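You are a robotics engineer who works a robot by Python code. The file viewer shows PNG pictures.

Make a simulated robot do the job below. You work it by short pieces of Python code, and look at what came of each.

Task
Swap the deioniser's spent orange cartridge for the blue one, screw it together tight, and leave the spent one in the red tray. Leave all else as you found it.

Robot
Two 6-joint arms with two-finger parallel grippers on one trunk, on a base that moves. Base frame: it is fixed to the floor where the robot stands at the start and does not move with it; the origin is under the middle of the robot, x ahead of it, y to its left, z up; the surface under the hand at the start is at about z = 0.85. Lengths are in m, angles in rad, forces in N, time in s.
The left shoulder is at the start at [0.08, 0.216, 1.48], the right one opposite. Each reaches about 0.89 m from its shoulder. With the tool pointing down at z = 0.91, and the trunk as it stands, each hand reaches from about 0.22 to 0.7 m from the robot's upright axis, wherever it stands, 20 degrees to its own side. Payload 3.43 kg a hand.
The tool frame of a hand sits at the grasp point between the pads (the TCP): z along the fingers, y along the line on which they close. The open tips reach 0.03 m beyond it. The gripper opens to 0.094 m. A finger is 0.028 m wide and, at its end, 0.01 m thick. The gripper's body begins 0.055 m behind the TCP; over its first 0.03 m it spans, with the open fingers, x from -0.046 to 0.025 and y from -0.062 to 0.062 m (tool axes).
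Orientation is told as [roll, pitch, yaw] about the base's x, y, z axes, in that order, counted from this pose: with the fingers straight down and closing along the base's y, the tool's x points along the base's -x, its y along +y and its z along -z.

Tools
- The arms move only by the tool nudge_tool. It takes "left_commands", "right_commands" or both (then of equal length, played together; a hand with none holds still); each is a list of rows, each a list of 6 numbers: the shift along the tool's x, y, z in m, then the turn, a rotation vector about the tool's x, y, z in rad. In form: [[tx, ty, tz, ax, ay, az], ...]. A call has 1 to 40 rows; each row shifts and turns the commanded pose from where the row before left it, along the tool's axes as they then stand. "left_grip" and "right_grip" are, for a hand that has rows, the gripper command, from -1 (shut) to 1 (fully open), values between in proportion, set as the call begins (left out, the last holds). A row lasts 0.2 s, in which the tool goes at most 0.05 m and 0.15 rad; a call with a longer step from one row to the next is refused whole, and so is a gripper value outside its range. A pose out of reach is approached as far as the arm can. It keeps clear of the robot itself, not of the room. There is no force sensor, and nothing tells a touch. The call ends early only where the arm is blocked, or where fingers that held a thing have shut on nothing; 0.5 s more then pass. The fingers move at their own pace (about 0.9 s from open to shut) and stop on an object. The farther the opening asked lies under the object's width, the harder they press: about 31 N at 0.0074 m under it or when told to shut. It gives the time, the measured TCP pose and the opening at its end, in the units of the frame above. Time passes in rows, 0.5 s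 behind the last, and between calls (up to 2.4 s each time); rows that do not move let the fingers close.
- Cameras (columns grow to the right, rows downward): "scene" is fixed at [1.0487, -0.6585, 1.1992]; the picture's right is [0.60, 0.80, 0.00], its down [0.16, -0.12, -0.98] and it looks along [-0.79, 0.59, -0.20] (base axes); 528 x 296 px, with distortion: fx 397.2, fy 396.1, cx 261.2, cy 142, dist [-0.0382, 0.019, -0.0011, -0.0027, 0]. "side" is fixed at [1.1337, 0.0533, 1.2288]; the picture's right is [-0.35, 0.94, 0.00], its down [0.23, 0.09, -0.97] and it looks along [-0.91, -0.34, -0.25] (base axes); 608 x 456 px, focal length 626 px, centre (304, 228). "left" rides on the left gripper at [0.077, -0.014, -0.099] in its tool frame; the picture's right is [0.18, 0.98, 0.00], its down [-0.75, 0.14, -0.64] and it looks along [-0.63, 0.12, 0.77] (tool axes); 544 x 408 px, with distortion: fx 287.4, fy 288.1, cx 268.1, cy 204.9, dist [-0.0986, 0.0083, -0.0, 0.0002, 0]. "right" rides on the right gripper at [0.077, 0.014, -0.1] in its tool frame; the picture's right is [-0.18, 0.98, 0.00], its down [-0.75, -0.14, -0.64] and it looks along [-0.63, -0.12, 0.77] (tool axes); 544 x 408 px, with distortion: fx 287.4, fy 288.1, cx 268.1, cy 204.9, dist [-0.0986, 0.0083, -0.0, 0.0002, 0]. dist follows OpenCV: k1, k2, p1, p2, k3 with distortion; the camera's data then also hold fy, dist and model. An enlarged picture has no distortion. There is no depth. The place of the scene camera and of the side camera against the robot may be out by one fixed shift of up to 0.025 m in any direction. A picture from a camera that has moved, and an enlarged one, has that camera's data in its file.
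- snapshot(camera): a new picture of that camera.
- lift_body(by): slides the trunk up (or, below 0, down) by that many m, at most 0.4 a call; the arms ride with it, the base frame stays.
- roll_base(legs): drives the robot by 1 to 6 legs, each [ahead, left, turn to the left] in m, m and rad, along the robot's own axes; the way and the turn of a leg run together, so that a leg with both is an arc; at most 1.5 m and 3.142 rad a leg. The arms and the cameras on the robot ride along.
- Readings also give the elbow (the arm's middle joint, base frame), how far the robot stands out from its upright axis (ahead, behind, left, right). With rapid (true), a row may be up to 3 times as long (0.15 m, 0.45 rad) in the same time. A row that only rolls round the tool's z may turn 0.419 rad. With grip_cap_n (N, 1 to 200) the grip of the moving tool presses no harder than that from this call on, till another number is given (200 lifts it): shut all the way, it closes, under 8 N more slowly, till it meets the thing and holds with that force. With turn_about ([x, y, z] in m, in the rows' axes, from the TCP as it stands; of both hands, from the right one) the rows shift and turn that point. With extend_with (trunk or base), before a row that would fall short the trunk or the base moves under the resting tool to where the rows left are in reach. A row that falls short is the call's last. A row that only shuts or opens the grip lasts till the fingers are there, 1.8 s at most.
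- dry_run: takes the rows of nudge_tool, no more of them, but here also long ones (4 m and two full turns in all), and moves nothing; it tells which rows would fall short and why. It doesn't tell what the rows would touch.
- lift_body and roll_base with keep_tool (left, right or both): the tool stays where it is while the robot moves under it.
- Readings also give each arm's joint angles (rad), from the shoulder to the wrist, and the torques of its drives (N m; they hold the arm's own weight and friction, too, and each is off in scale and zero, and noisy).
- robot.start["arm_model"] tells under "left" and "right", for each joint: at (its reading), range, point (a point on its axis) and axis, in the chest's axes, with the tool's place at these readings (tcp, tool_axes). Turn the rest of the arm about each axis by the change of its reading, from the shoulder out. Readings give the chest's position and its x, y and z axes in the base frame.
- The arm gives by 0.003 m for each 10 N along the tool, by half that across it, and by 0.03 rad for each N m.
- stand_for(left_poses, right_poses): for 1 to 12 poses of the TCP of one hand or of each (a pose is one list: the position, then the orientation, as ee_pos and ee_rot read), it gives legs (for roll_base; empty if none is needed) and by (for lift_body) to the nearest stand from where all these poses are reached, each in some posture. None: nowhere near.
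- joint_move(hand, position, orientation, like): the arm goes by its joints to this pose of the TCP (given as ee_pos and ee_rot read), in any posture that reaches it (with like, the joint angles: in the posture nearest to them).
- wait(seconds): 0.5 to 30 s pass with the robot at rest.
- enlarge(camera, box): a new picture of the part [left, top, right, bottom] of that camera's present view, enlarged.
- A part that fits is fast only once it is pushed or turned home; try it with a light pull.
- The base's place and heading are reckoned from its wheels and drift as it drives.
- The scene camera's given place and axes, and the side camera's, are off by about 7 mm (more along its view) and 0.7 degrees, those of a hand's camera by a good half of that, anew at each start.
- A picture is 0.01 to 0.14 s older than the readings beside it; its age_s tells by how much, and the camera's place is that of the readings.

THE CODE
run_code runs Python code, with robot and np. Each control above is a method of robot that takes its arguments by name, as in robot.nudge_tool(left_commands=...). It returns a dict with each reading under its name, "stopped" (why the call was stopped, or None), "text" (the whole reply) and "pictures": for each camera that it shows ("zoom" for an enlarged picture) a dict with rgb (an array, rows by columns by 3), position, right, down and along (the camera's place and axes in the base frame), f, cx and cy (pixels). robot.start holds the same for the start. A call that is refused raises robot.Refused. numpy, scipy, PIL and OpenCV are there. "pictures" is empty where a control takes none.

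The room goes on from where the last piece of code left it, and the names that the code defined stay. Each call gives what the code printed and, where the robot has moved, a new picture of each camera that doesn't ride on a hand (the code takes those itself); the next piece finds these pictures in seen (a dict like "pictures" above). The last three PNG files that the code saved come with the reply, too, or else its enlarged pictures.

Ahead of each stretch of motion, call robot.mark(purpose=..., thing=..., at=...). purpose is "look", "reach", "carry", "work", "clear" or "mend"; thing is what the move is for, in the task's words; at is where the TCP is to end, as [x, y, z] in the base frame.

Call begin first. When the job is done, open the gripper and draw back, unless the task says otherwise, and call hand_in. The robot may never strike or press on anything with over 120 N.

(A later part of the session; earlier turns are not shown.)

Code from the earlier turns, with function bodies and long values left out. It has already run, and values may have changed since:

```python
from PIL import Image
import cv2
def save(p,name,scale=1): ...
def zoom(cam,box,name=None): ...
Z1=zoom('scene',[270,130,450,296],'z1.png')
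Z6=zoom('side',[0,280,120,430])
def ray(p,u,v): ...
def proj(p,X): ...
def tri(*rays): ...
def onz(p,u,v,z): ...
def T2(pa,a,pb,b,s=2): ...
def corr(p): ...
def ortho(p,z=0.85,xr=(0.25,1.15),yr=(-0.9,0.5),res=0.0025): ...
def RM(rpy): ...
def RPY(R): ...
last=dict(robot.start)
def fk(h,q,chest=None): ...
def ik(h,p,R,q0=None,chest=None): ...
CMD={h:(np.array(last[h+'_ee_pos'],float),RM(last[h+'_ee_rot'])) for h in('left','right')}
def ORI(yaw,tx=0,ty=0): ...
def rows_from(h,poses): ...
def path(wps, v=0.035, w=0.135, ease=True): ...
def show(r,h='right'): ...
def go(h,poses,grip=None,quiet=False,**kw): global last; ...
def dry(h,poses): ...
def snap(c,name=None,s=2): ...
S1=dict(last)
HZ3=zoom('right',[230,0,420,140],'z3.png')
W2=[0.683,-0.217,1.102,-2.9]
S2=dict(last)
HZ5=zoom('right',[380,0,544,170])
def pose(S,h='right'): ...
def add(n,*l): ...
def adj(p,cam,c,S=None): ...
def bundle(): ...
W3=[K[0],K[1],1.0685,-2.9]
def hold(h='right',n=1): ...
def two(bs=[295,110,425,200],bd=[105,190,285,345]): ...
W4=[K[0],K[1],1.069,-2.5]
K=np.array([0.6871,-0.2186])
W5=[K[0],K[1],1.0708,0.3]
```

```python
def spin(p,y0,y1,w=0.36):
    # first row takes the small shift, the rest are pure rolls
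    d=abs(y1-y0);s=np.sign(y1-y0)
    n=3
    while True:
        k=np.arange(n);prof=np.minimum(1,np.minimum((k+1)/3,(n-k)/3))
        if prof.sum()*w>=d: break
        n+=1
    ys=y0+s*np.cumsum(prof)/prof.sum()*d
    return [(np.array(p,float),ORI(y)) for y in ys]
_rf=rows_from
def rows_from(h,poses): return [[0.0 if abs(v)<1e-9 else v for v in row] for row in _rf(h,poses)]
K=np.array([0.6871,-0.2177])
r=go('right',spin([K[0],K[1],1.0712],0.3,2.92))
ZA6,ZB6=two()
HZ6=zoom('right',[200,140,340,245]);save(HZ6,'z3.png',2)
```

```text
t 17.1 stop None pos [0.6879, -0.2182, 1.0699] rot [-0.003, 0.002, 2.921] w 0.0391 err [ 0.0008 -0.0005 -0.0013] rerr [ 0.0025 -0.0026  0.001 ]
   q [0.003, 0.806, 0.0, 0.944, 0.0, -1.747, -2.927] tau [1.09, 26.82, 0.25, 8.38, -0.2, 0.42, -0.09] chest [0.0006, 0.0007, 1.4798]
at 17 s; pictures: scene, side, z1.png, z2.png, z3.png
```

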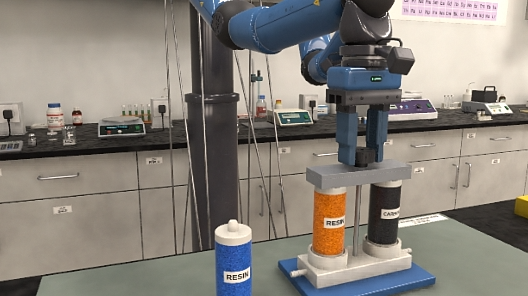

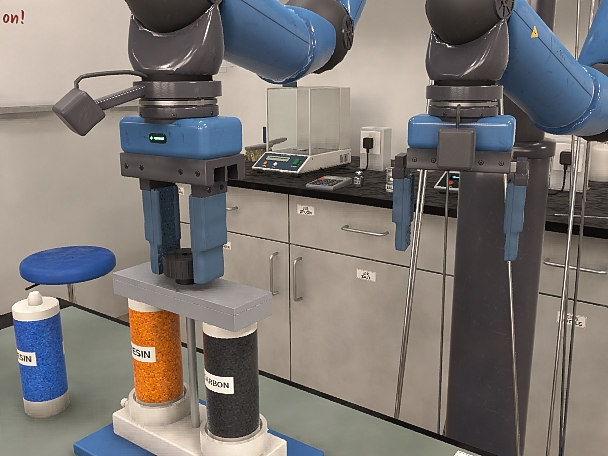

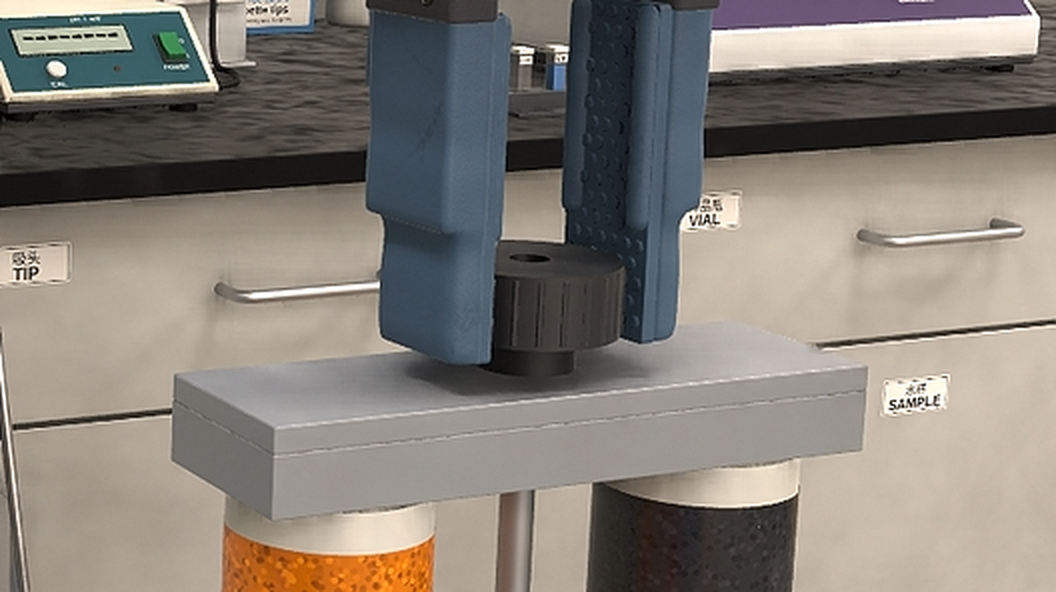

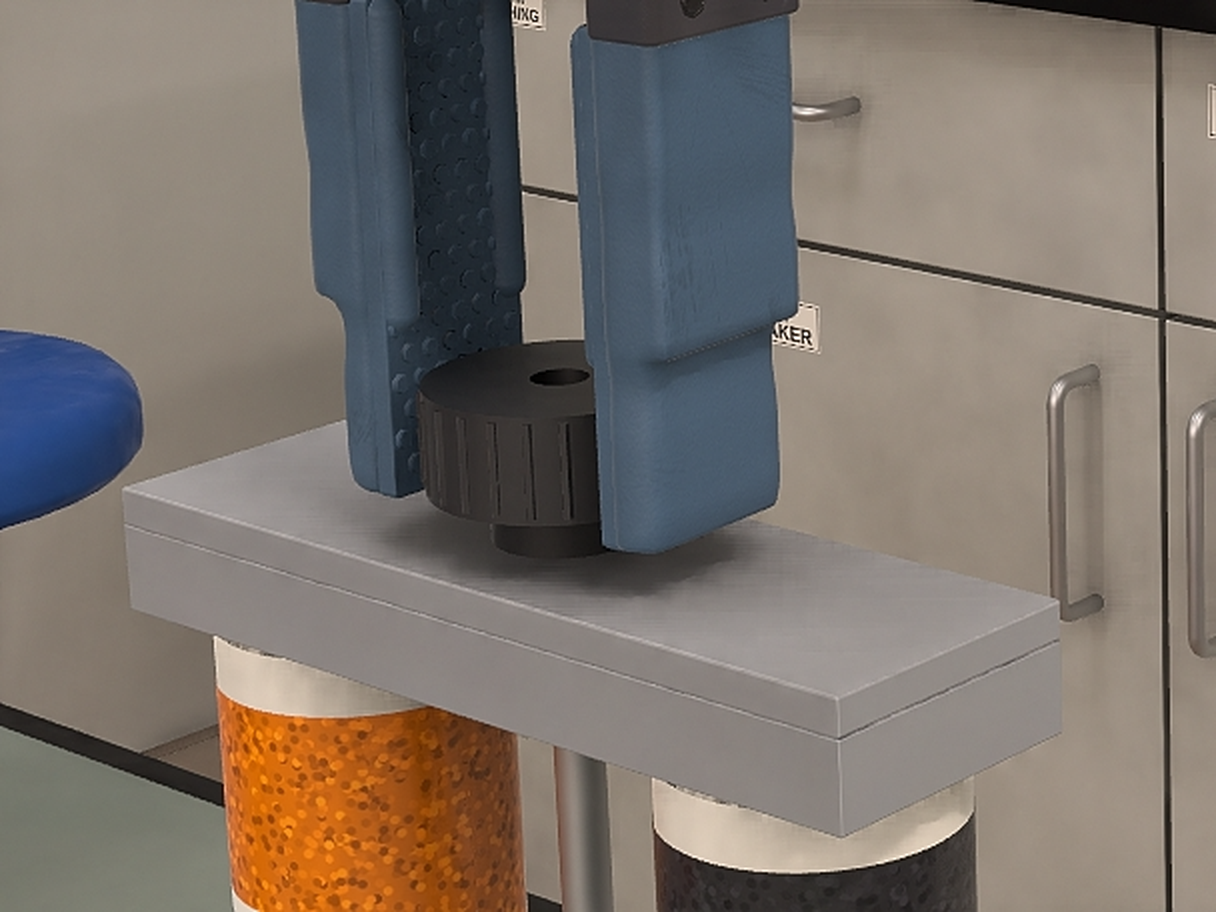

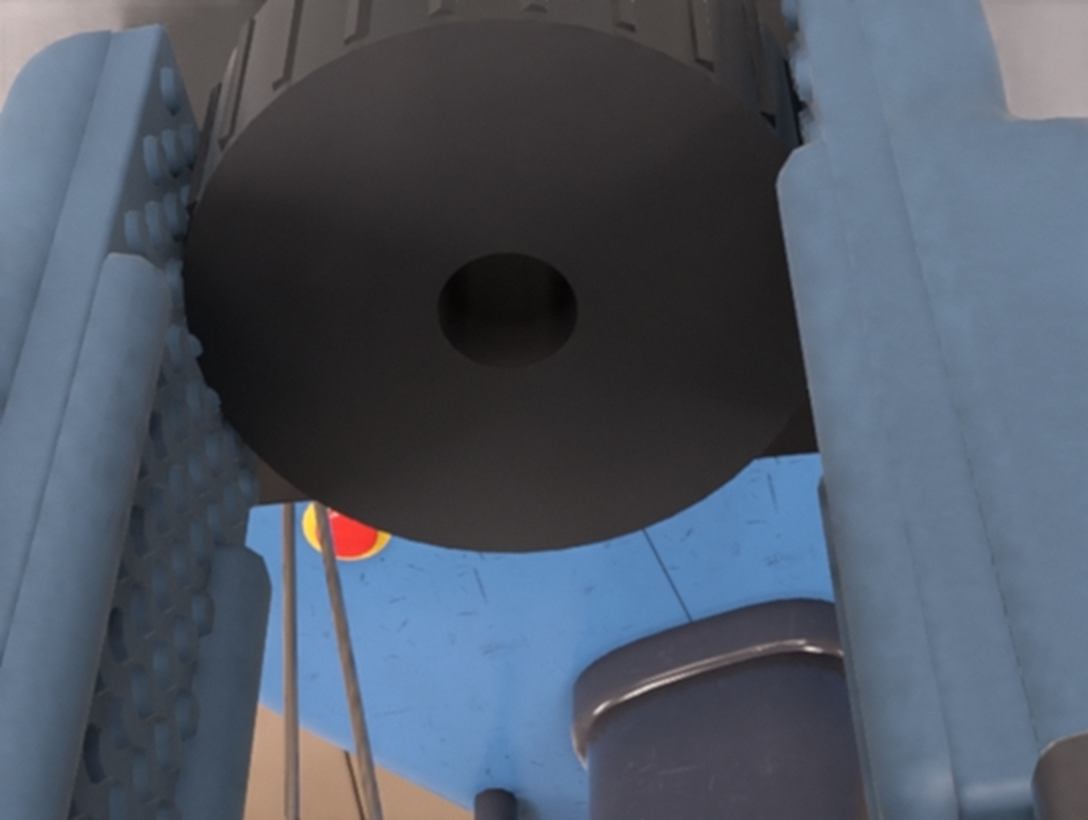

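```python
TOT=5.82
def stroke_open():
    global TOT
    z=1.0685+TOT/(2*np.pi)*0.00125
    robot.mark(purpose='work',thing="unscrew the deioniser's clamp knob",at=[K[0],K[1],z+0.0027])
    go('right',hold(),grip=0.2,quiet=True)
    go('right',spin([K[0],K[1],z],2.92,-2.92,w=0.41))
    go('right',hold(),grip=-1)
    go('right',spin([K[0],K[1],z+0.0027],-2.92,2.92))
    TOT+=5.84
stroke_open()
ZA7,ZB7=two()
```

```text
t 21.5 stop None pos [0.6883, -0.2175, 1.0692] rot [-0.001, 0.0, -2.925] w 0.0567 err [ 0.0012  0.0002 -0.0005] rerr [ 0.001   0.0002 -0.005 ]
   q [0.005, 0.812, 0.0, 0.934, 0.002, -1.745, 2.922] tau [0.7, 22.49, 0.01, 6.83, 0.0, -0.01, -0.08] chest [0.0005, 0.0008, 1.4798]
t 23.0 stop None pos [0.688, -0.217, 1.069] rot [-0.001, -0.002, -2.925] w 0.0387 err [ 0.0009  0.0007 -0.0007] rerr [ 0.0005  0.0022 -0.005 ]
   q [0.003, 0.81, 0.0, 0.935, 0.002, -1.747, 2.922] tau [0.9, 25.66, 0.04, 8.46, -0.15, 0.15, -0.04] chest [0.0006, 0.0007, 1.4797]
t 27.2 stop None pos [0.6881, -0.2185, 1.0711] rot [-0.002, -0.001, 2.919] w 0.0387 err [ 0.001  -0.0008 -0.0013] rerr [ 0.0022  0.0005 -0.001 ]
   q [0.003, 0.808, 0.0, 0.942, 0.002, -1.752, -2.923] tau [1.08, 29.1, 0.0, 9.28, -0.26, 0.61, -0.12] chest [0.0009, 0.0006, 1.4798]
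at 27 s; pictures: scene, side, z1.png, z2.png
```

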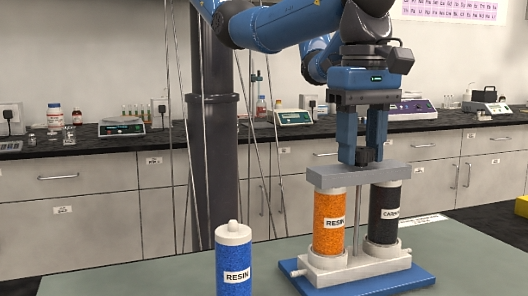

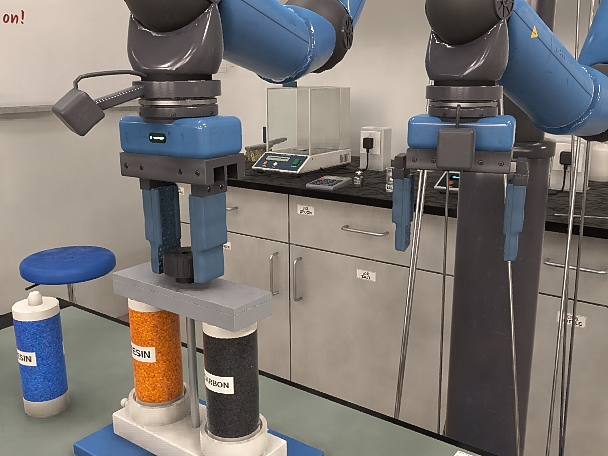

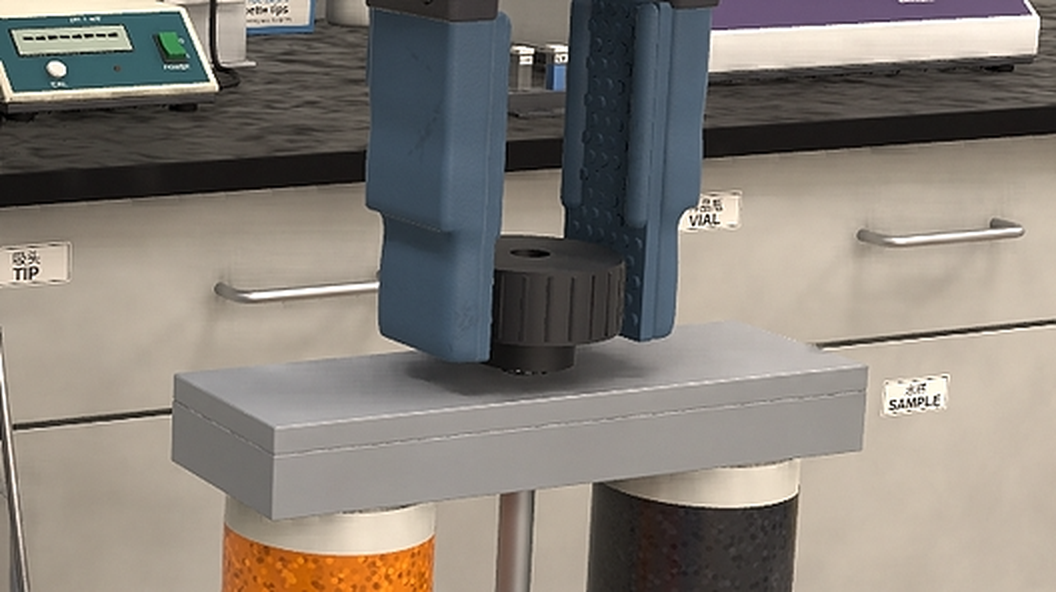

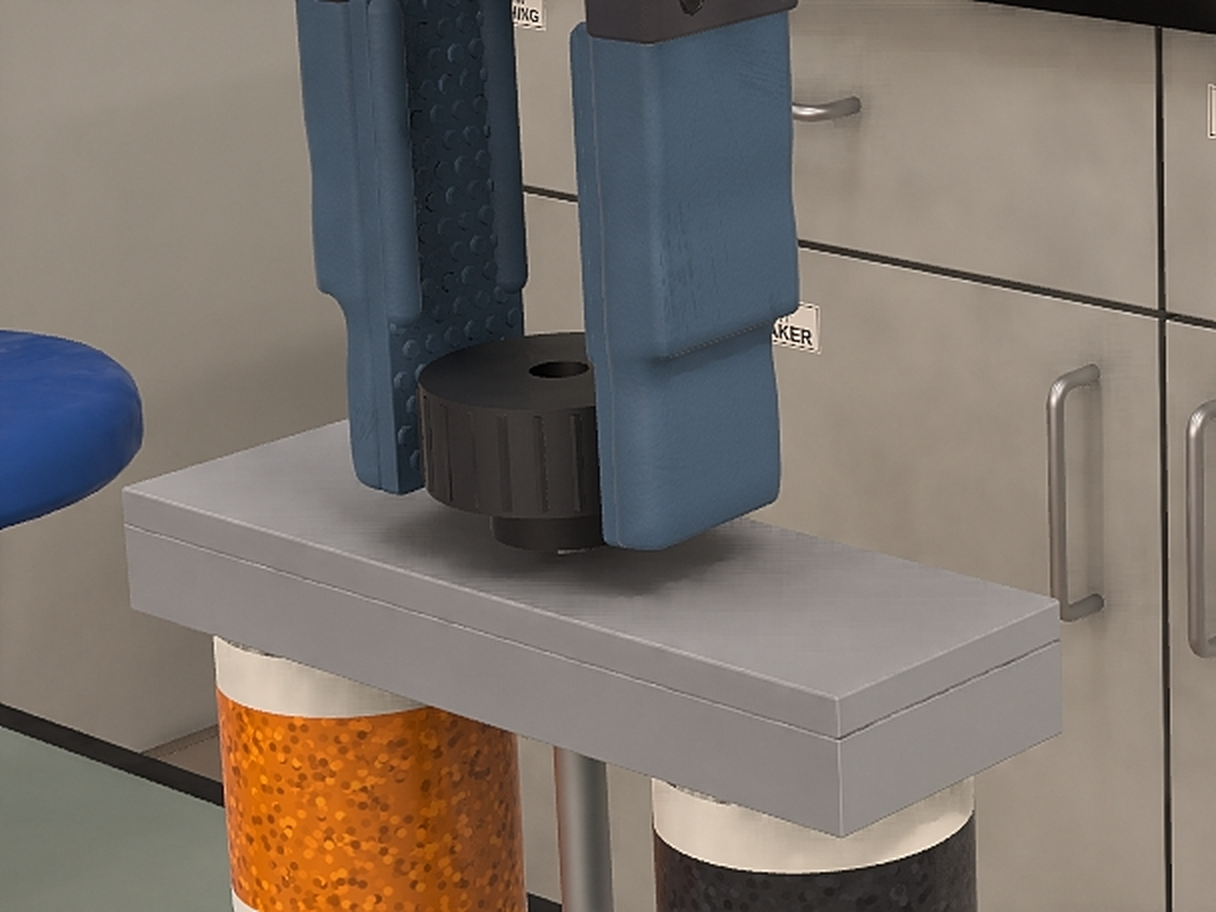

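```python
def stroke_open():
    global TOT
    z=1.0692+TOT/(2*np.pi)*0.00125
    robot.mark(purpose='work',thing="unscrew the deioniser's clamp knob",at=[K[0],K[1],z+0.0021])
    go('right',hold(),grip=0.2,quiet=True)
    go('right',spin([K[0],K[1],z],2.92,-2.92,w=0.41))
    go('right',hold(),grip=-1)
    go('right',spin([K[0],K[1],z+0.0021],-2.92,2.92))
    TOT+=5.84
stroke_open()
ZA8,ZB8=two()
```

```text
t 32.7 stop None pos [0.686, -0.2188, 1.071] rot [-0.001, -0.001, -2.922] w 0.0569 err [-0.0011 -0.0011 -0.0005] rerr [ 0.0008  0.0012 -0.002 ]
   q [0.003, 0.81, 0.0, 0.946, 0.002, -1.756, 2.92] tau [0.56, 23.37, 0.13, 6.5, -0.04, 0.05, -0.09] chest [0.0004, 0.0007, 1.4798]
t 33.8 stop None pos [0.6872, -0.2182, 1.0719] rot [-0.001, -0.001, -2.922] w 0.0383 err [ 0.0001 -0.0005  0.0004] rerr [ 0.0008  0.0012 -0.002 ]
   q [0.003, 0.81, 0.0, 0.944, 0.002, -1.756, 2.92] tau [0.11, 23.38, 0.03, 6.53, 0.37, -0.22, -0.09] chest [0.0009, 0.0004, 1.4798]
t 38.0 stop None pos [0.6857, -0.2193, 1.0727] rot [-0.002, -0.002, 2.915] w 0.0382 err [-0.0014 -0.0016 -0.0009] rerr [ 0.0024  0.0015 -0.005 ]
   q [0.003, 0.81, 0.0, 0.946, 0.002, -1.758, -2.92] tau [0.09, 23.99, -0.01, 6.81, 0.33, -0.2, -0.11] chest [0.0007, 0.0004, 1.4798]
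at 38 s; pictures: scene, side, z1.png, z2.png
```

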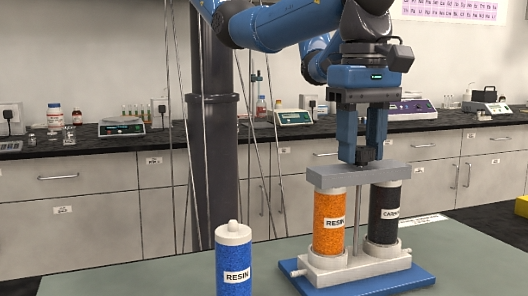

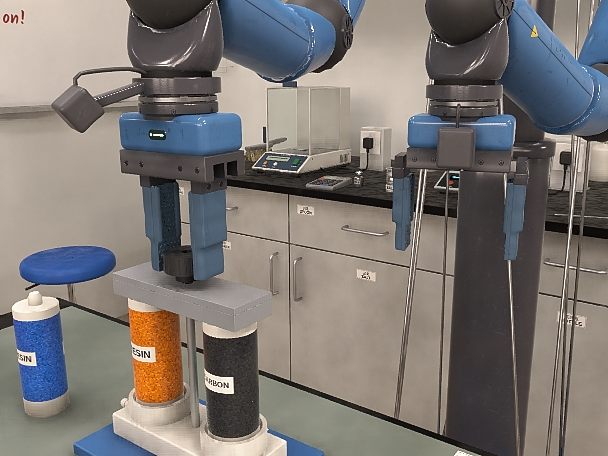

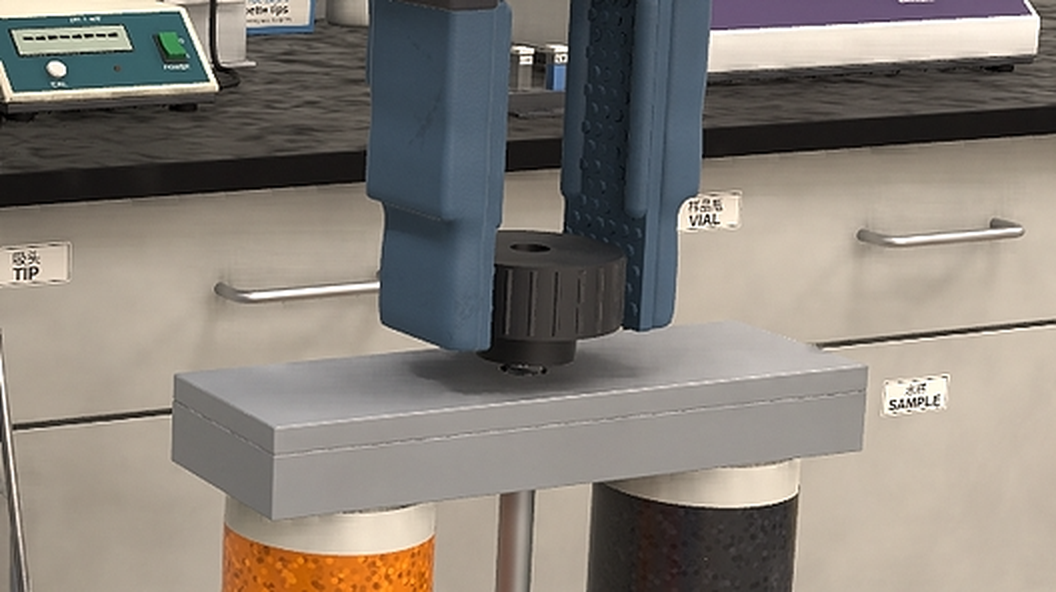

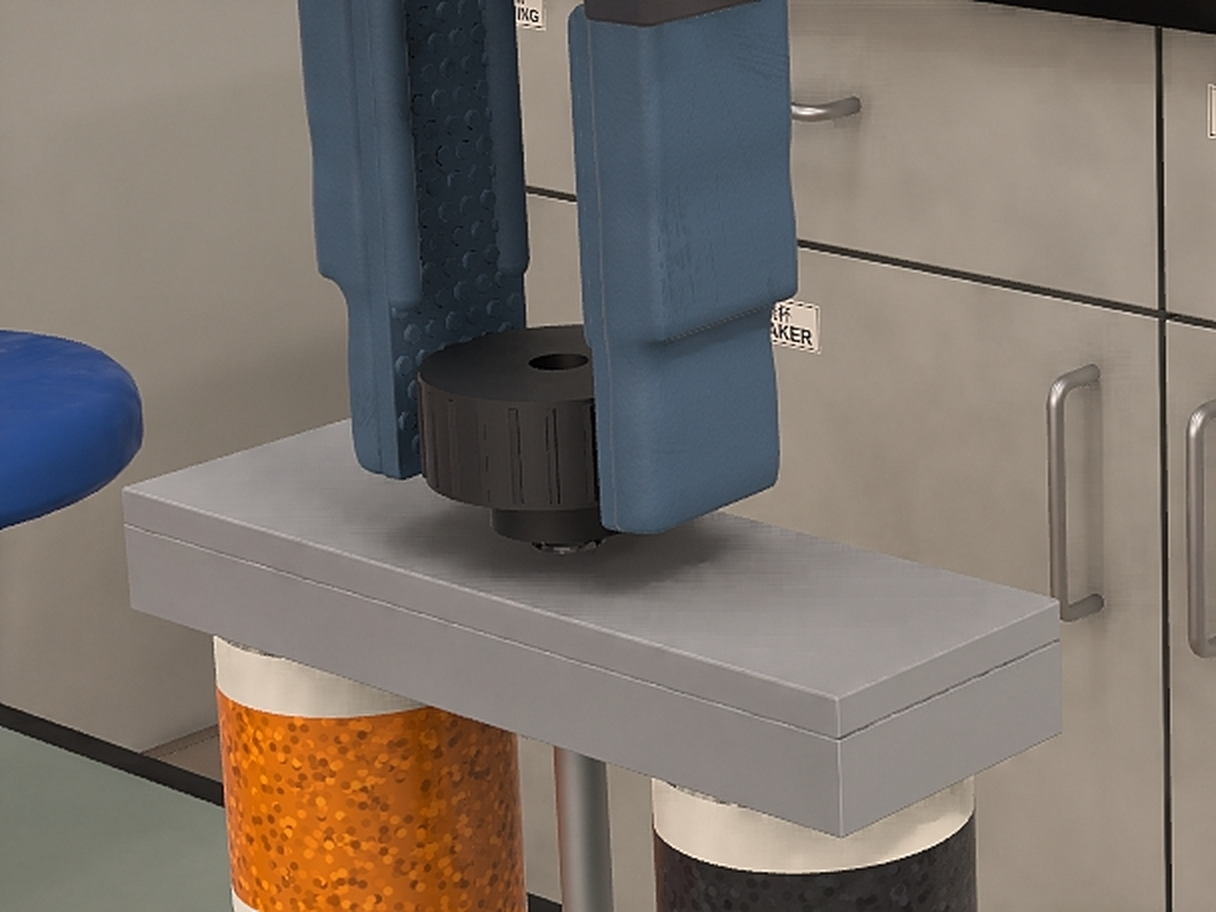

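```python
p=CMD['right'][0]+[0,0,0.002]
robot.mark(purpose='work',thing="lift the unscrewed clamp knob",at=list(map(float,p)))
go('right',[(p,CMD['right'][1])])
ZA9,ZB9=two()
```

```text
t 38.3 stop None pos [0.6858, -0.2194, 1.0727] rot [-0.002, -0.003, 2.914] w 0.0382 err [-0.0013 -0.0017 -0.0029] rerr [ 0.0026  0.0025 -0.006 ]
   q [0.003, 0.808, 0.0, 0.951, 0.002, -1.761, -2.918] tau [-0.07, 25.68, -0.01, 8.37, 0.26, -0.24, -0.03] chest [0.0022, -0.001, 1.4797]
at 38 s; pictures: scene, side, z1.png, z2.png
```

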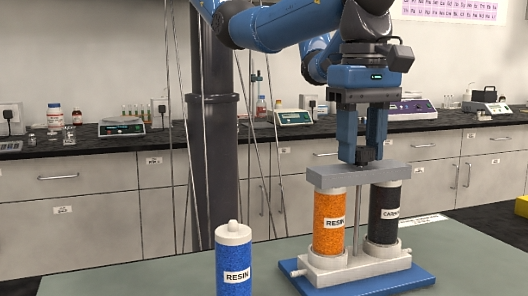

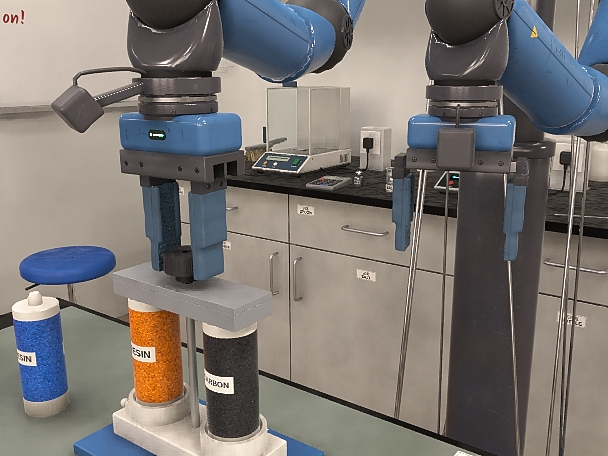

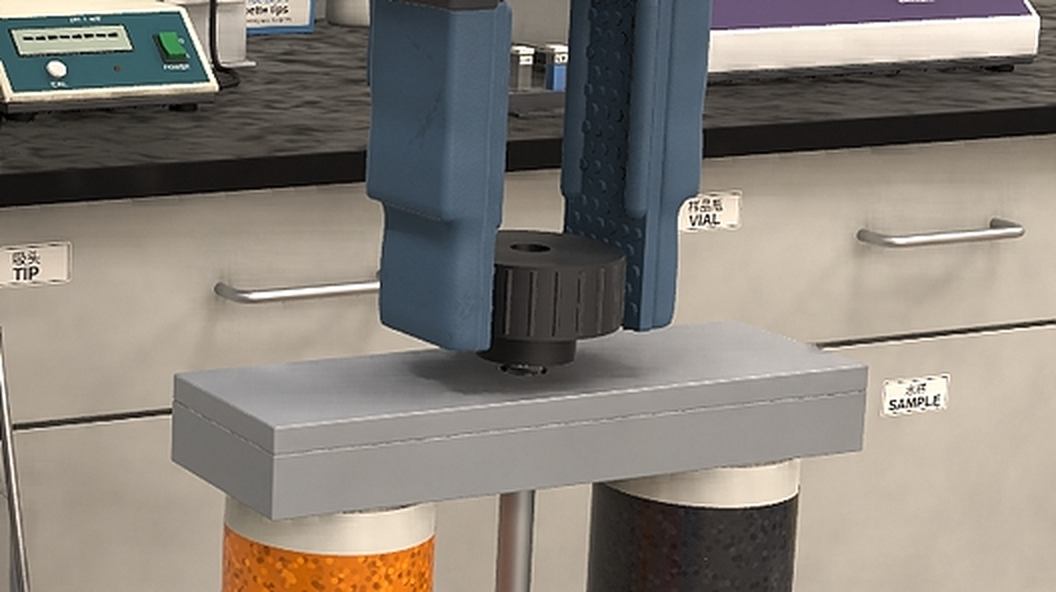

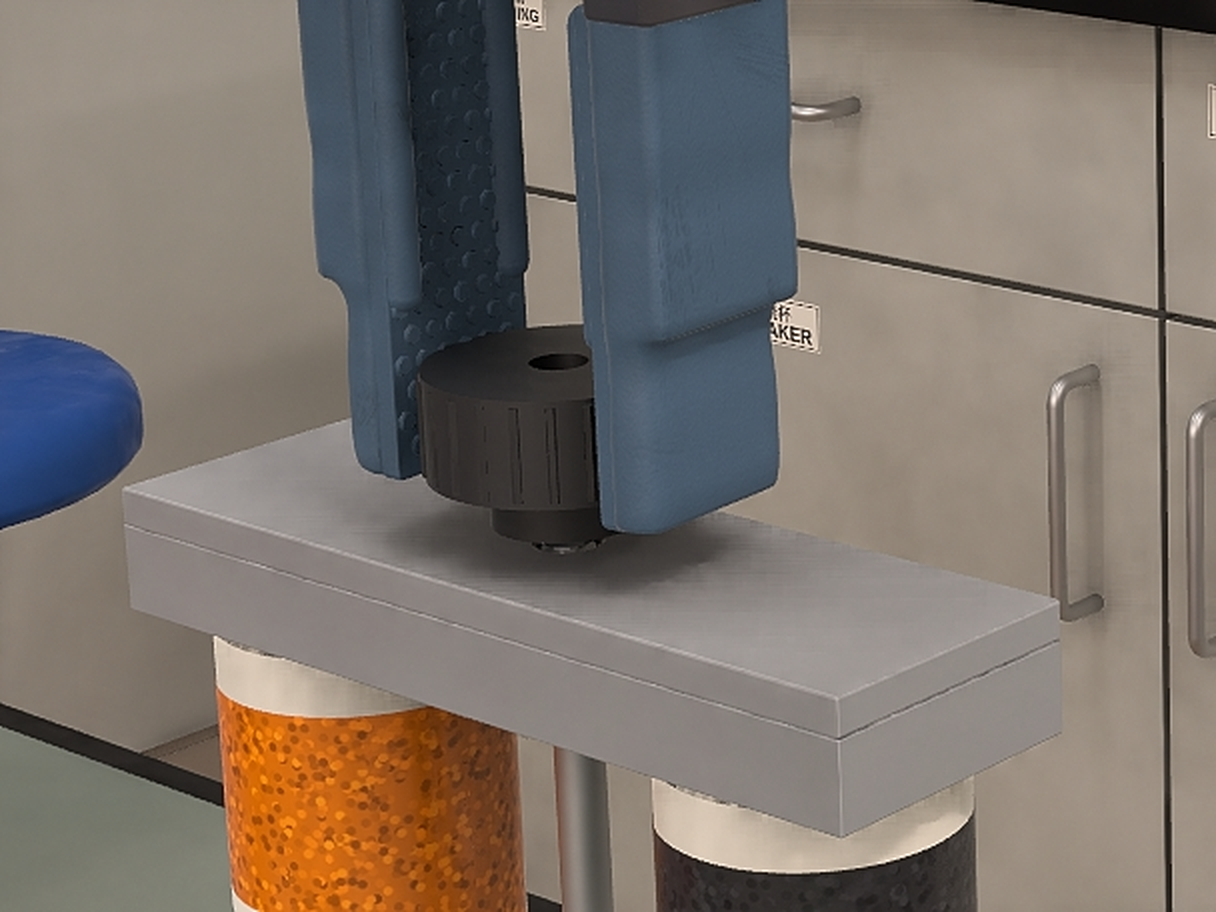

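```python
def stroke_open():
    global TOT
    z=1.0688+TOT/(2*np.pi)*0.00125
    robot.mark(purpose='work',thing="unscrew the deioniser's clamp knob",at=[K[0],K[1],z+0.0038])
    go('right',hold(),grip=0.2,quiet=True)
    go('right',spin([K[0],K[1],z],2.92,-2.92,w=0.41))
    go('right',hold(),grip=-1)
    go('right',spin([K[0],K[1],z+0.0038],-2.92,2.92))
    TOT+=5.84
stroke_open()
ZA8,ZB8=two()
```

```text
t 43.0 stop None pos [0.6873, -0.2182, 1.0736] rot [-0.002, 0.0, -2.929] w 0.0564 err [ 0.0002 -0.0005  0.0013] rerr [ 0.002   0.0004 -0.009 ]
   q [0.003, 0.81, 0.0, 0.944, 0.002, -1.754, 2.925] tau [0.33, 23.18, 0.02, 6.38, 0.0, -0.01, -0.09] chest [-0.0011, 0.0002, 1.4796]
t 44.7 stop None pos [0.687, -0.2183, 1.0736] rot [-0.002, -0.002, -2.927] w 0.038 err [-0.0001 -0.0006  0.0013] rerr [ 0.0015  0.0024 -0.007 ]
   q [0.003, 0.812, 0.0, 0.942, 0.002, -1.756, 2.923] tau [0.79, 24.8, 0.03, 7.58, -0.08, 0.26, -0.06] chest [-0.0011, 0.0003, 1.4796]
t 48.9 stop None pos [0.6882, -0.2174, 1.0738] rot [-0.002, -0.003, 2.923] w 0.038 err [ 0.0011  0.0003 -0.0023] rerr [0.0026 0.0025 0.003 ]
   q [0.003, 0.808, 0.0, 0.953, 0.002, -1.763, -2.925] tau [1.28, 29.64, -0.03, 9.96, -0.22, 0.55, -0.1] chest [-0.0003, 0.0001, 1.4796]
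at 49 s; pictures: scene, side, z1.png, z2.png
```

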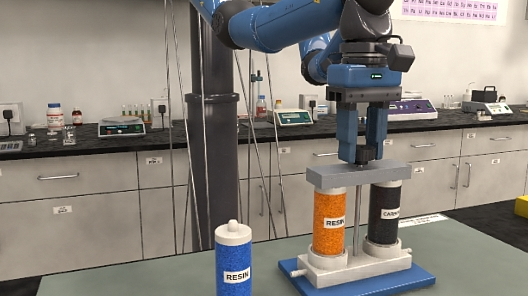

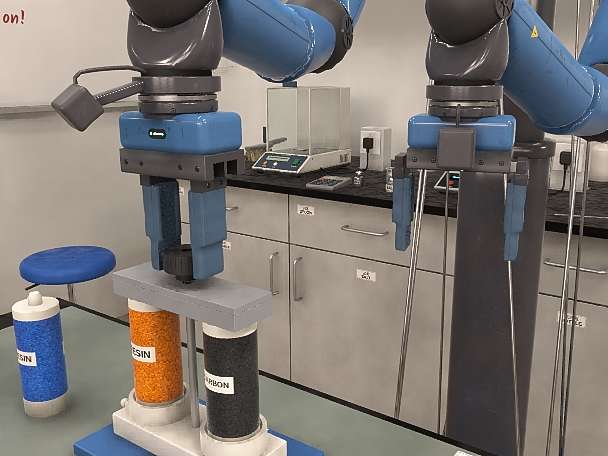

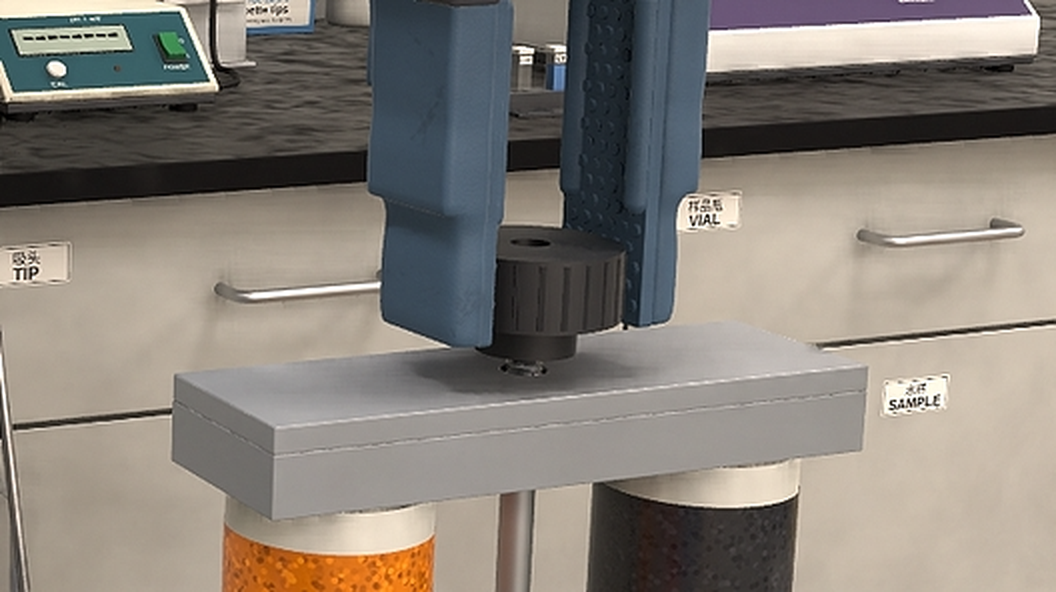

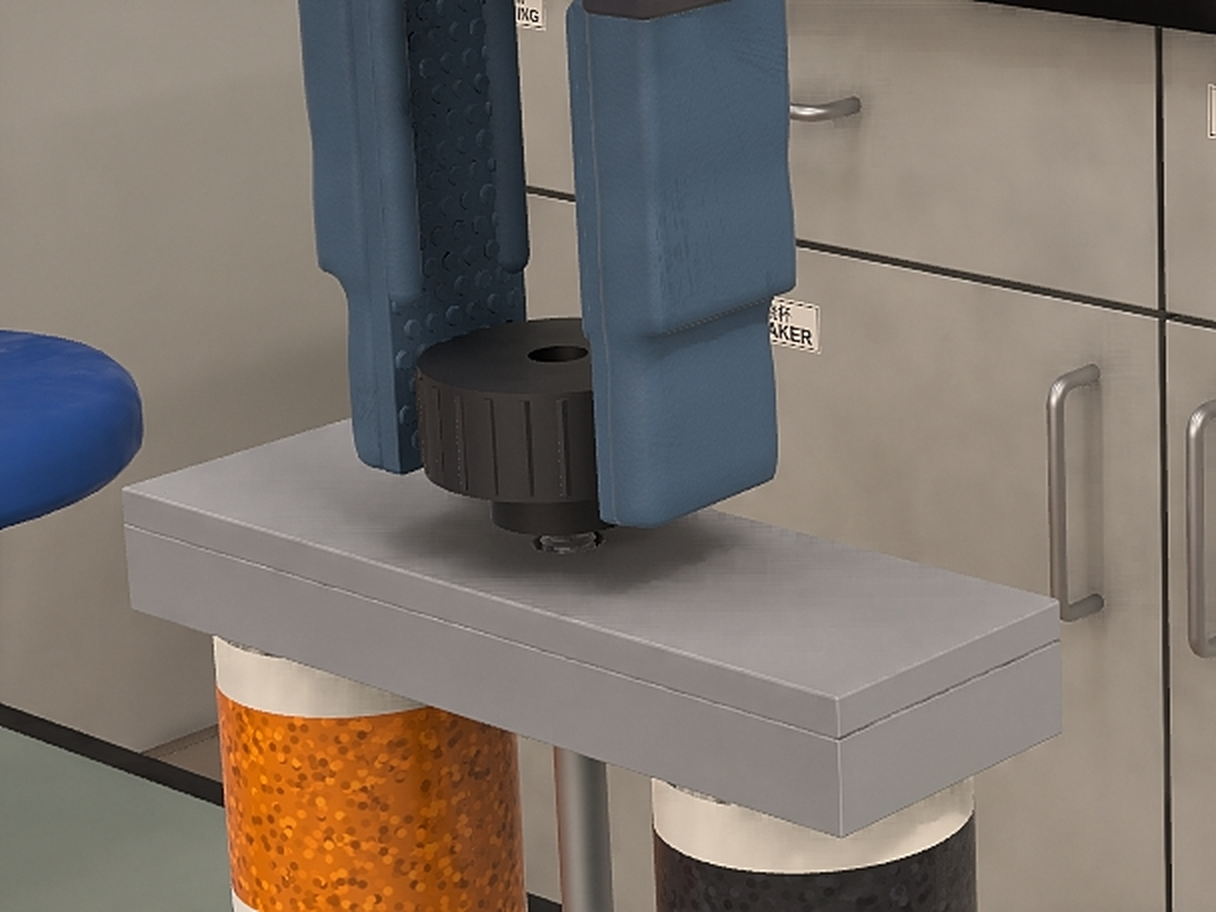

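```python
stroke_open()
ZA8,ZB8=two()
```

```text
t 54.5 stop None pos [0.6869, -0.2182, 1.0756] rot [0.004, -0.001, -2.929] w 0.0569 err [-0.0002 -0.0005  0.0022] rerr [-0.0041  0.0001 -0.009 ]
   q [0.002, 0.806, 0.0, 0.956, -0.003, -1.761, 2.925] tau [0.95, 23.49, 0.18, 6.57, 0.05, 0.08, -0.11] chest [-0.0011, 0.0003, 1.4796]
t 55.8 stop None pos [0.6882, -0.2169, 1.0737] rot [0.003, -0.003, -2.929] w 0.0382 err [0.0011 0.0008 0.0003] rerr [-0.0036  0.0023 -0.009 ]
   q [0.003, 0.812, 0.0, 0.946, -0.002, -1.758, 2.925] tau [1.17, 24.53, 0.1, 7.61, -0.07, 0.27, -0.06] chest [-0.0011, 0.0003, 1.4796]
t 60.1 stop None pos [0.6867, -0.2178, 1.0797] rot [0.003, 0.002, 2.917] w 0.0382 err [-0.0004 -0.0001  0.0025] rerr [-0.0034 -0.0013 -0.003 ]
   q [0.003, 0.808, 0.0, 0.967, -0.002, -1.773, -2.922] tau [1.27, 23.11, -0.05, 6.99, 0.02, -0.09, -0.06] chest [-0.0009, 0.0004, 1.4796]
at 60 s; pictures: scene, side, z1.png, z2.png
```

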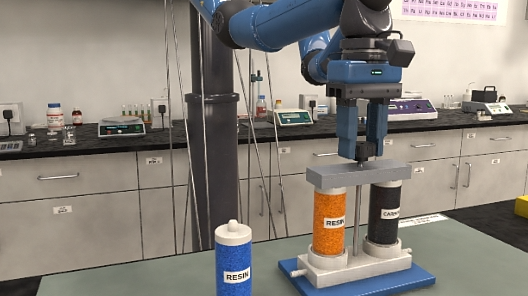

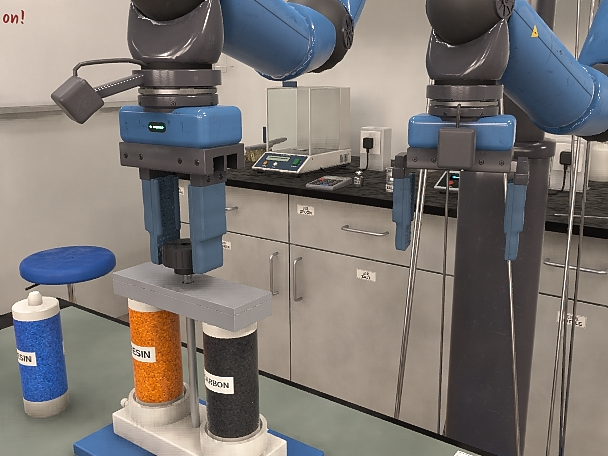

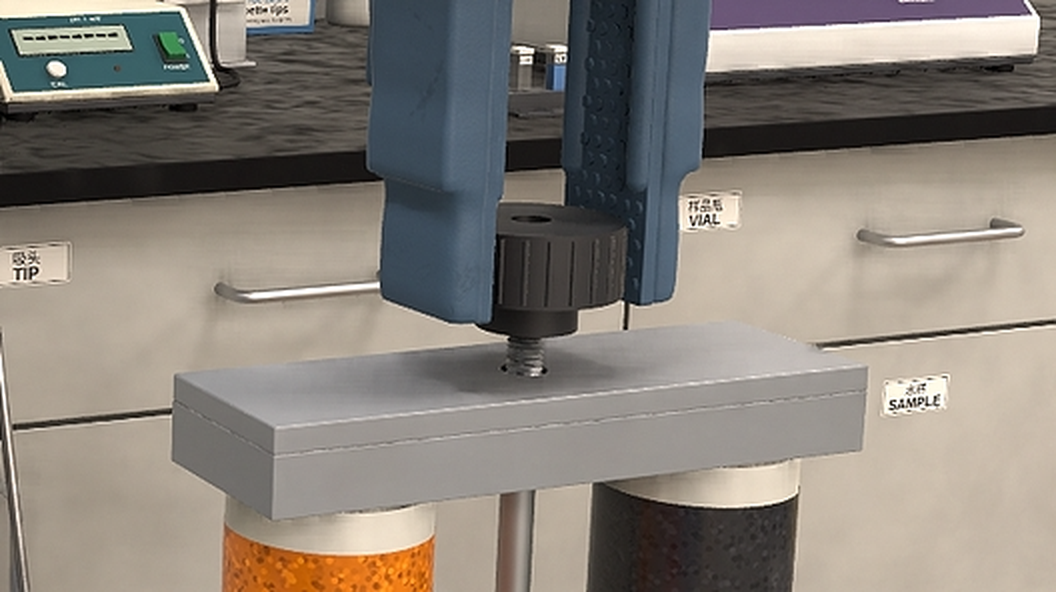

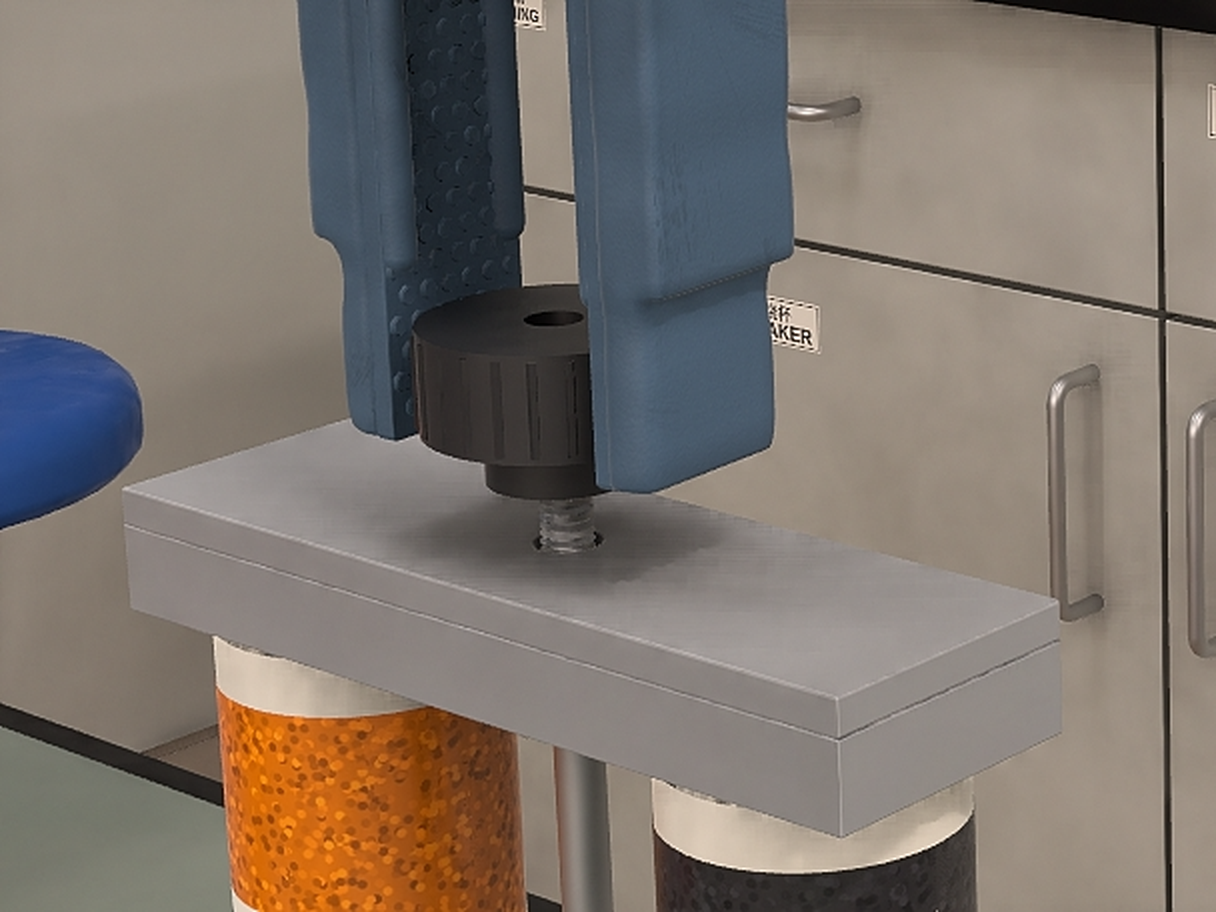

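```python
SKfree=dict(last);CMDfree=CMD['right'];ZAfree,ZBfree=ZA8,ZB8
HKfree=zoom('right',[200,140,340,245])
add('plate+-',('right',HZ5,(235,254),S2),('right',HZ3,(430,721),S1))
add('plate--',('right',HZ3,(77,298),S1),('scene',Z1,(236,464),None))
CAL,hw,PT=bundle();print(CAL)
for k,v in PT.items():print(k,v)
def C(p,cam,S=None): return adj(p,cam,CAL[cam],S)
def circle(c,r,n=90):
    t=np.linspace(0,2*np.pi,n);return np.c_[c[0]+r*np.cos(t),c[1]+r*np.sin(t),np.full(n,c[2])]
def overlay(p,curves,name,s=2):
    im=np.array(Image.fromarray(np.asarray(p['rgb']).astype(np.uint8)).resize((p['rgb'].shape[1]*s,p['rgb'].shape[0]*s),Image.LANCZOS))
    for c in curves:
        for u,v in proj(p,c)*s:
            if 0<=u<im.shape[1] and 0<=v<im.shape[0]: cv2.circle(im,(int(u),int(v)),1,(0,255,0),-1)
    Image.fromarray(im).save(name)
B=PT['blue']
q=C(Z6,'side');o,d=ray(q,285/2,836/2);t=((B[:2]-o[:2])@d[:2])/(d[:2]@d[:2])-0.0225/np.linalg.norm(d[:2]);print('blue bottom',o+t*d)
u=(PT['Y++']+PT['Y-+']-PT['Y+-']-PT['Y--']);u[2]=0;u/=np.linalg.norm(u);print(u,np.arctan2(u[1],u[0]))
KC=PT['knob'];O=KC-0.046*u
cs=[circle([B[0],B[1],z],0.0225) for z in(0.853,0.98)]+[circle([O[0],O[1],z],0.0225) for z in(0.908,1.02)]+[circle([O[0],O[1],0.904],0.029)]
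overlay(q,cs,'z1.png');overlay(C(Z1,'scene'),cs,'z2.png',3)
```

```text
rms 1.2822839454876975 max 5.265370353991512
{'scene': array([-0.    , -0.0013, -0.0173,  0.0046, -0.0001,  0.0063]), 'side': array([ 0.0001,  0.0011, -0.0148, -0.0064, -0.0046, -0.0086]), 'right': array([ 0.0004, -0.0007, -0.0008, -0.0126, -0.0153, -0.0033])}
Y++ [ 0.7308 -0.152   1.0353]
Y+- [ 0.6886 -0.2949  1.0351]
Y-+ [ 0.6867 -0.1398  1.0346]
Y-- [ 0.6449 -0.2822  1.0347]
blue [ 0.6607 -0.4162  0.9913]
knob [ 0.688  -0.2172  1.059 ]
plate+- [ 0.7217 -0.3296  0.877 ]
plate-- [ 0.6008 -0.2949  0.8717]
blue bottom [ 0.6784 -0.4021  0.8611]
[0.2823 0.9593 0.    ] 1.2846259420719164
at 60 s; pictures: z1.png, z2.png
```

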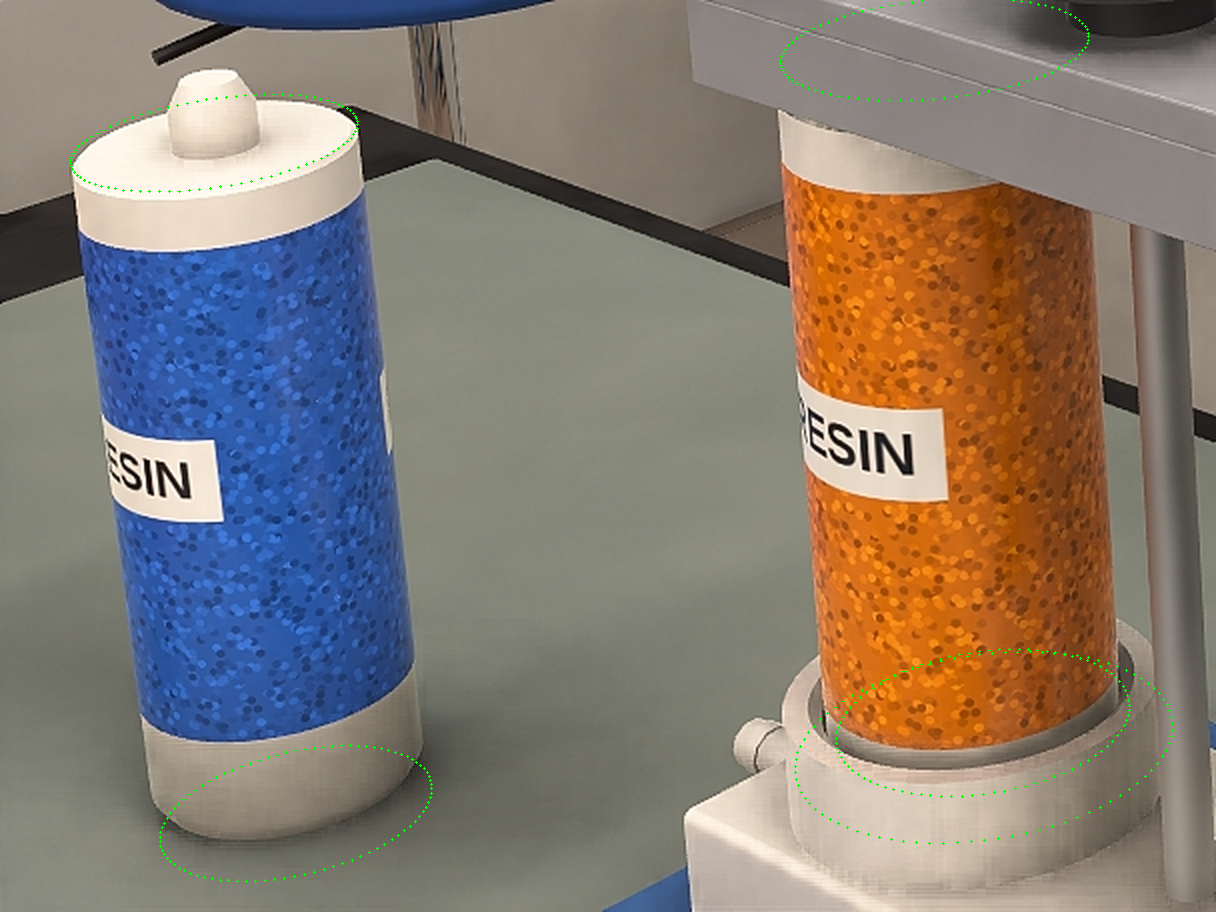

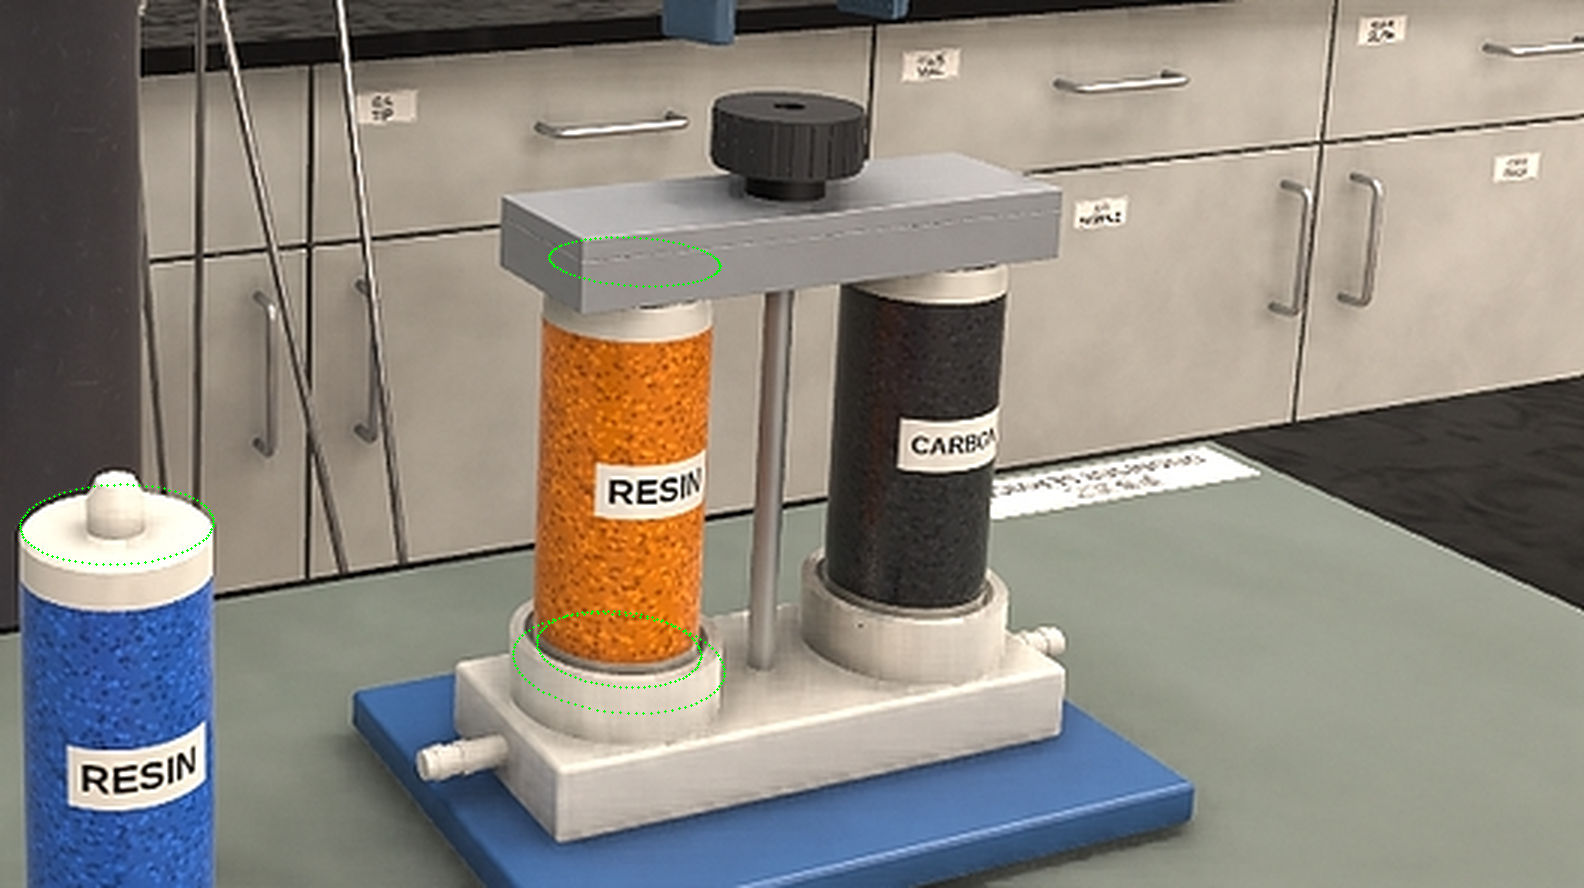

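```python
Z11=zoom('scene',[272,225,442,296]);Z12=zoom('side',[65,370,330,456])
save(Z11,'z1.png',2);save(Z12,'z2.png',2)
```

```text
at 60 s; pictures: z1.png, z2.png
```

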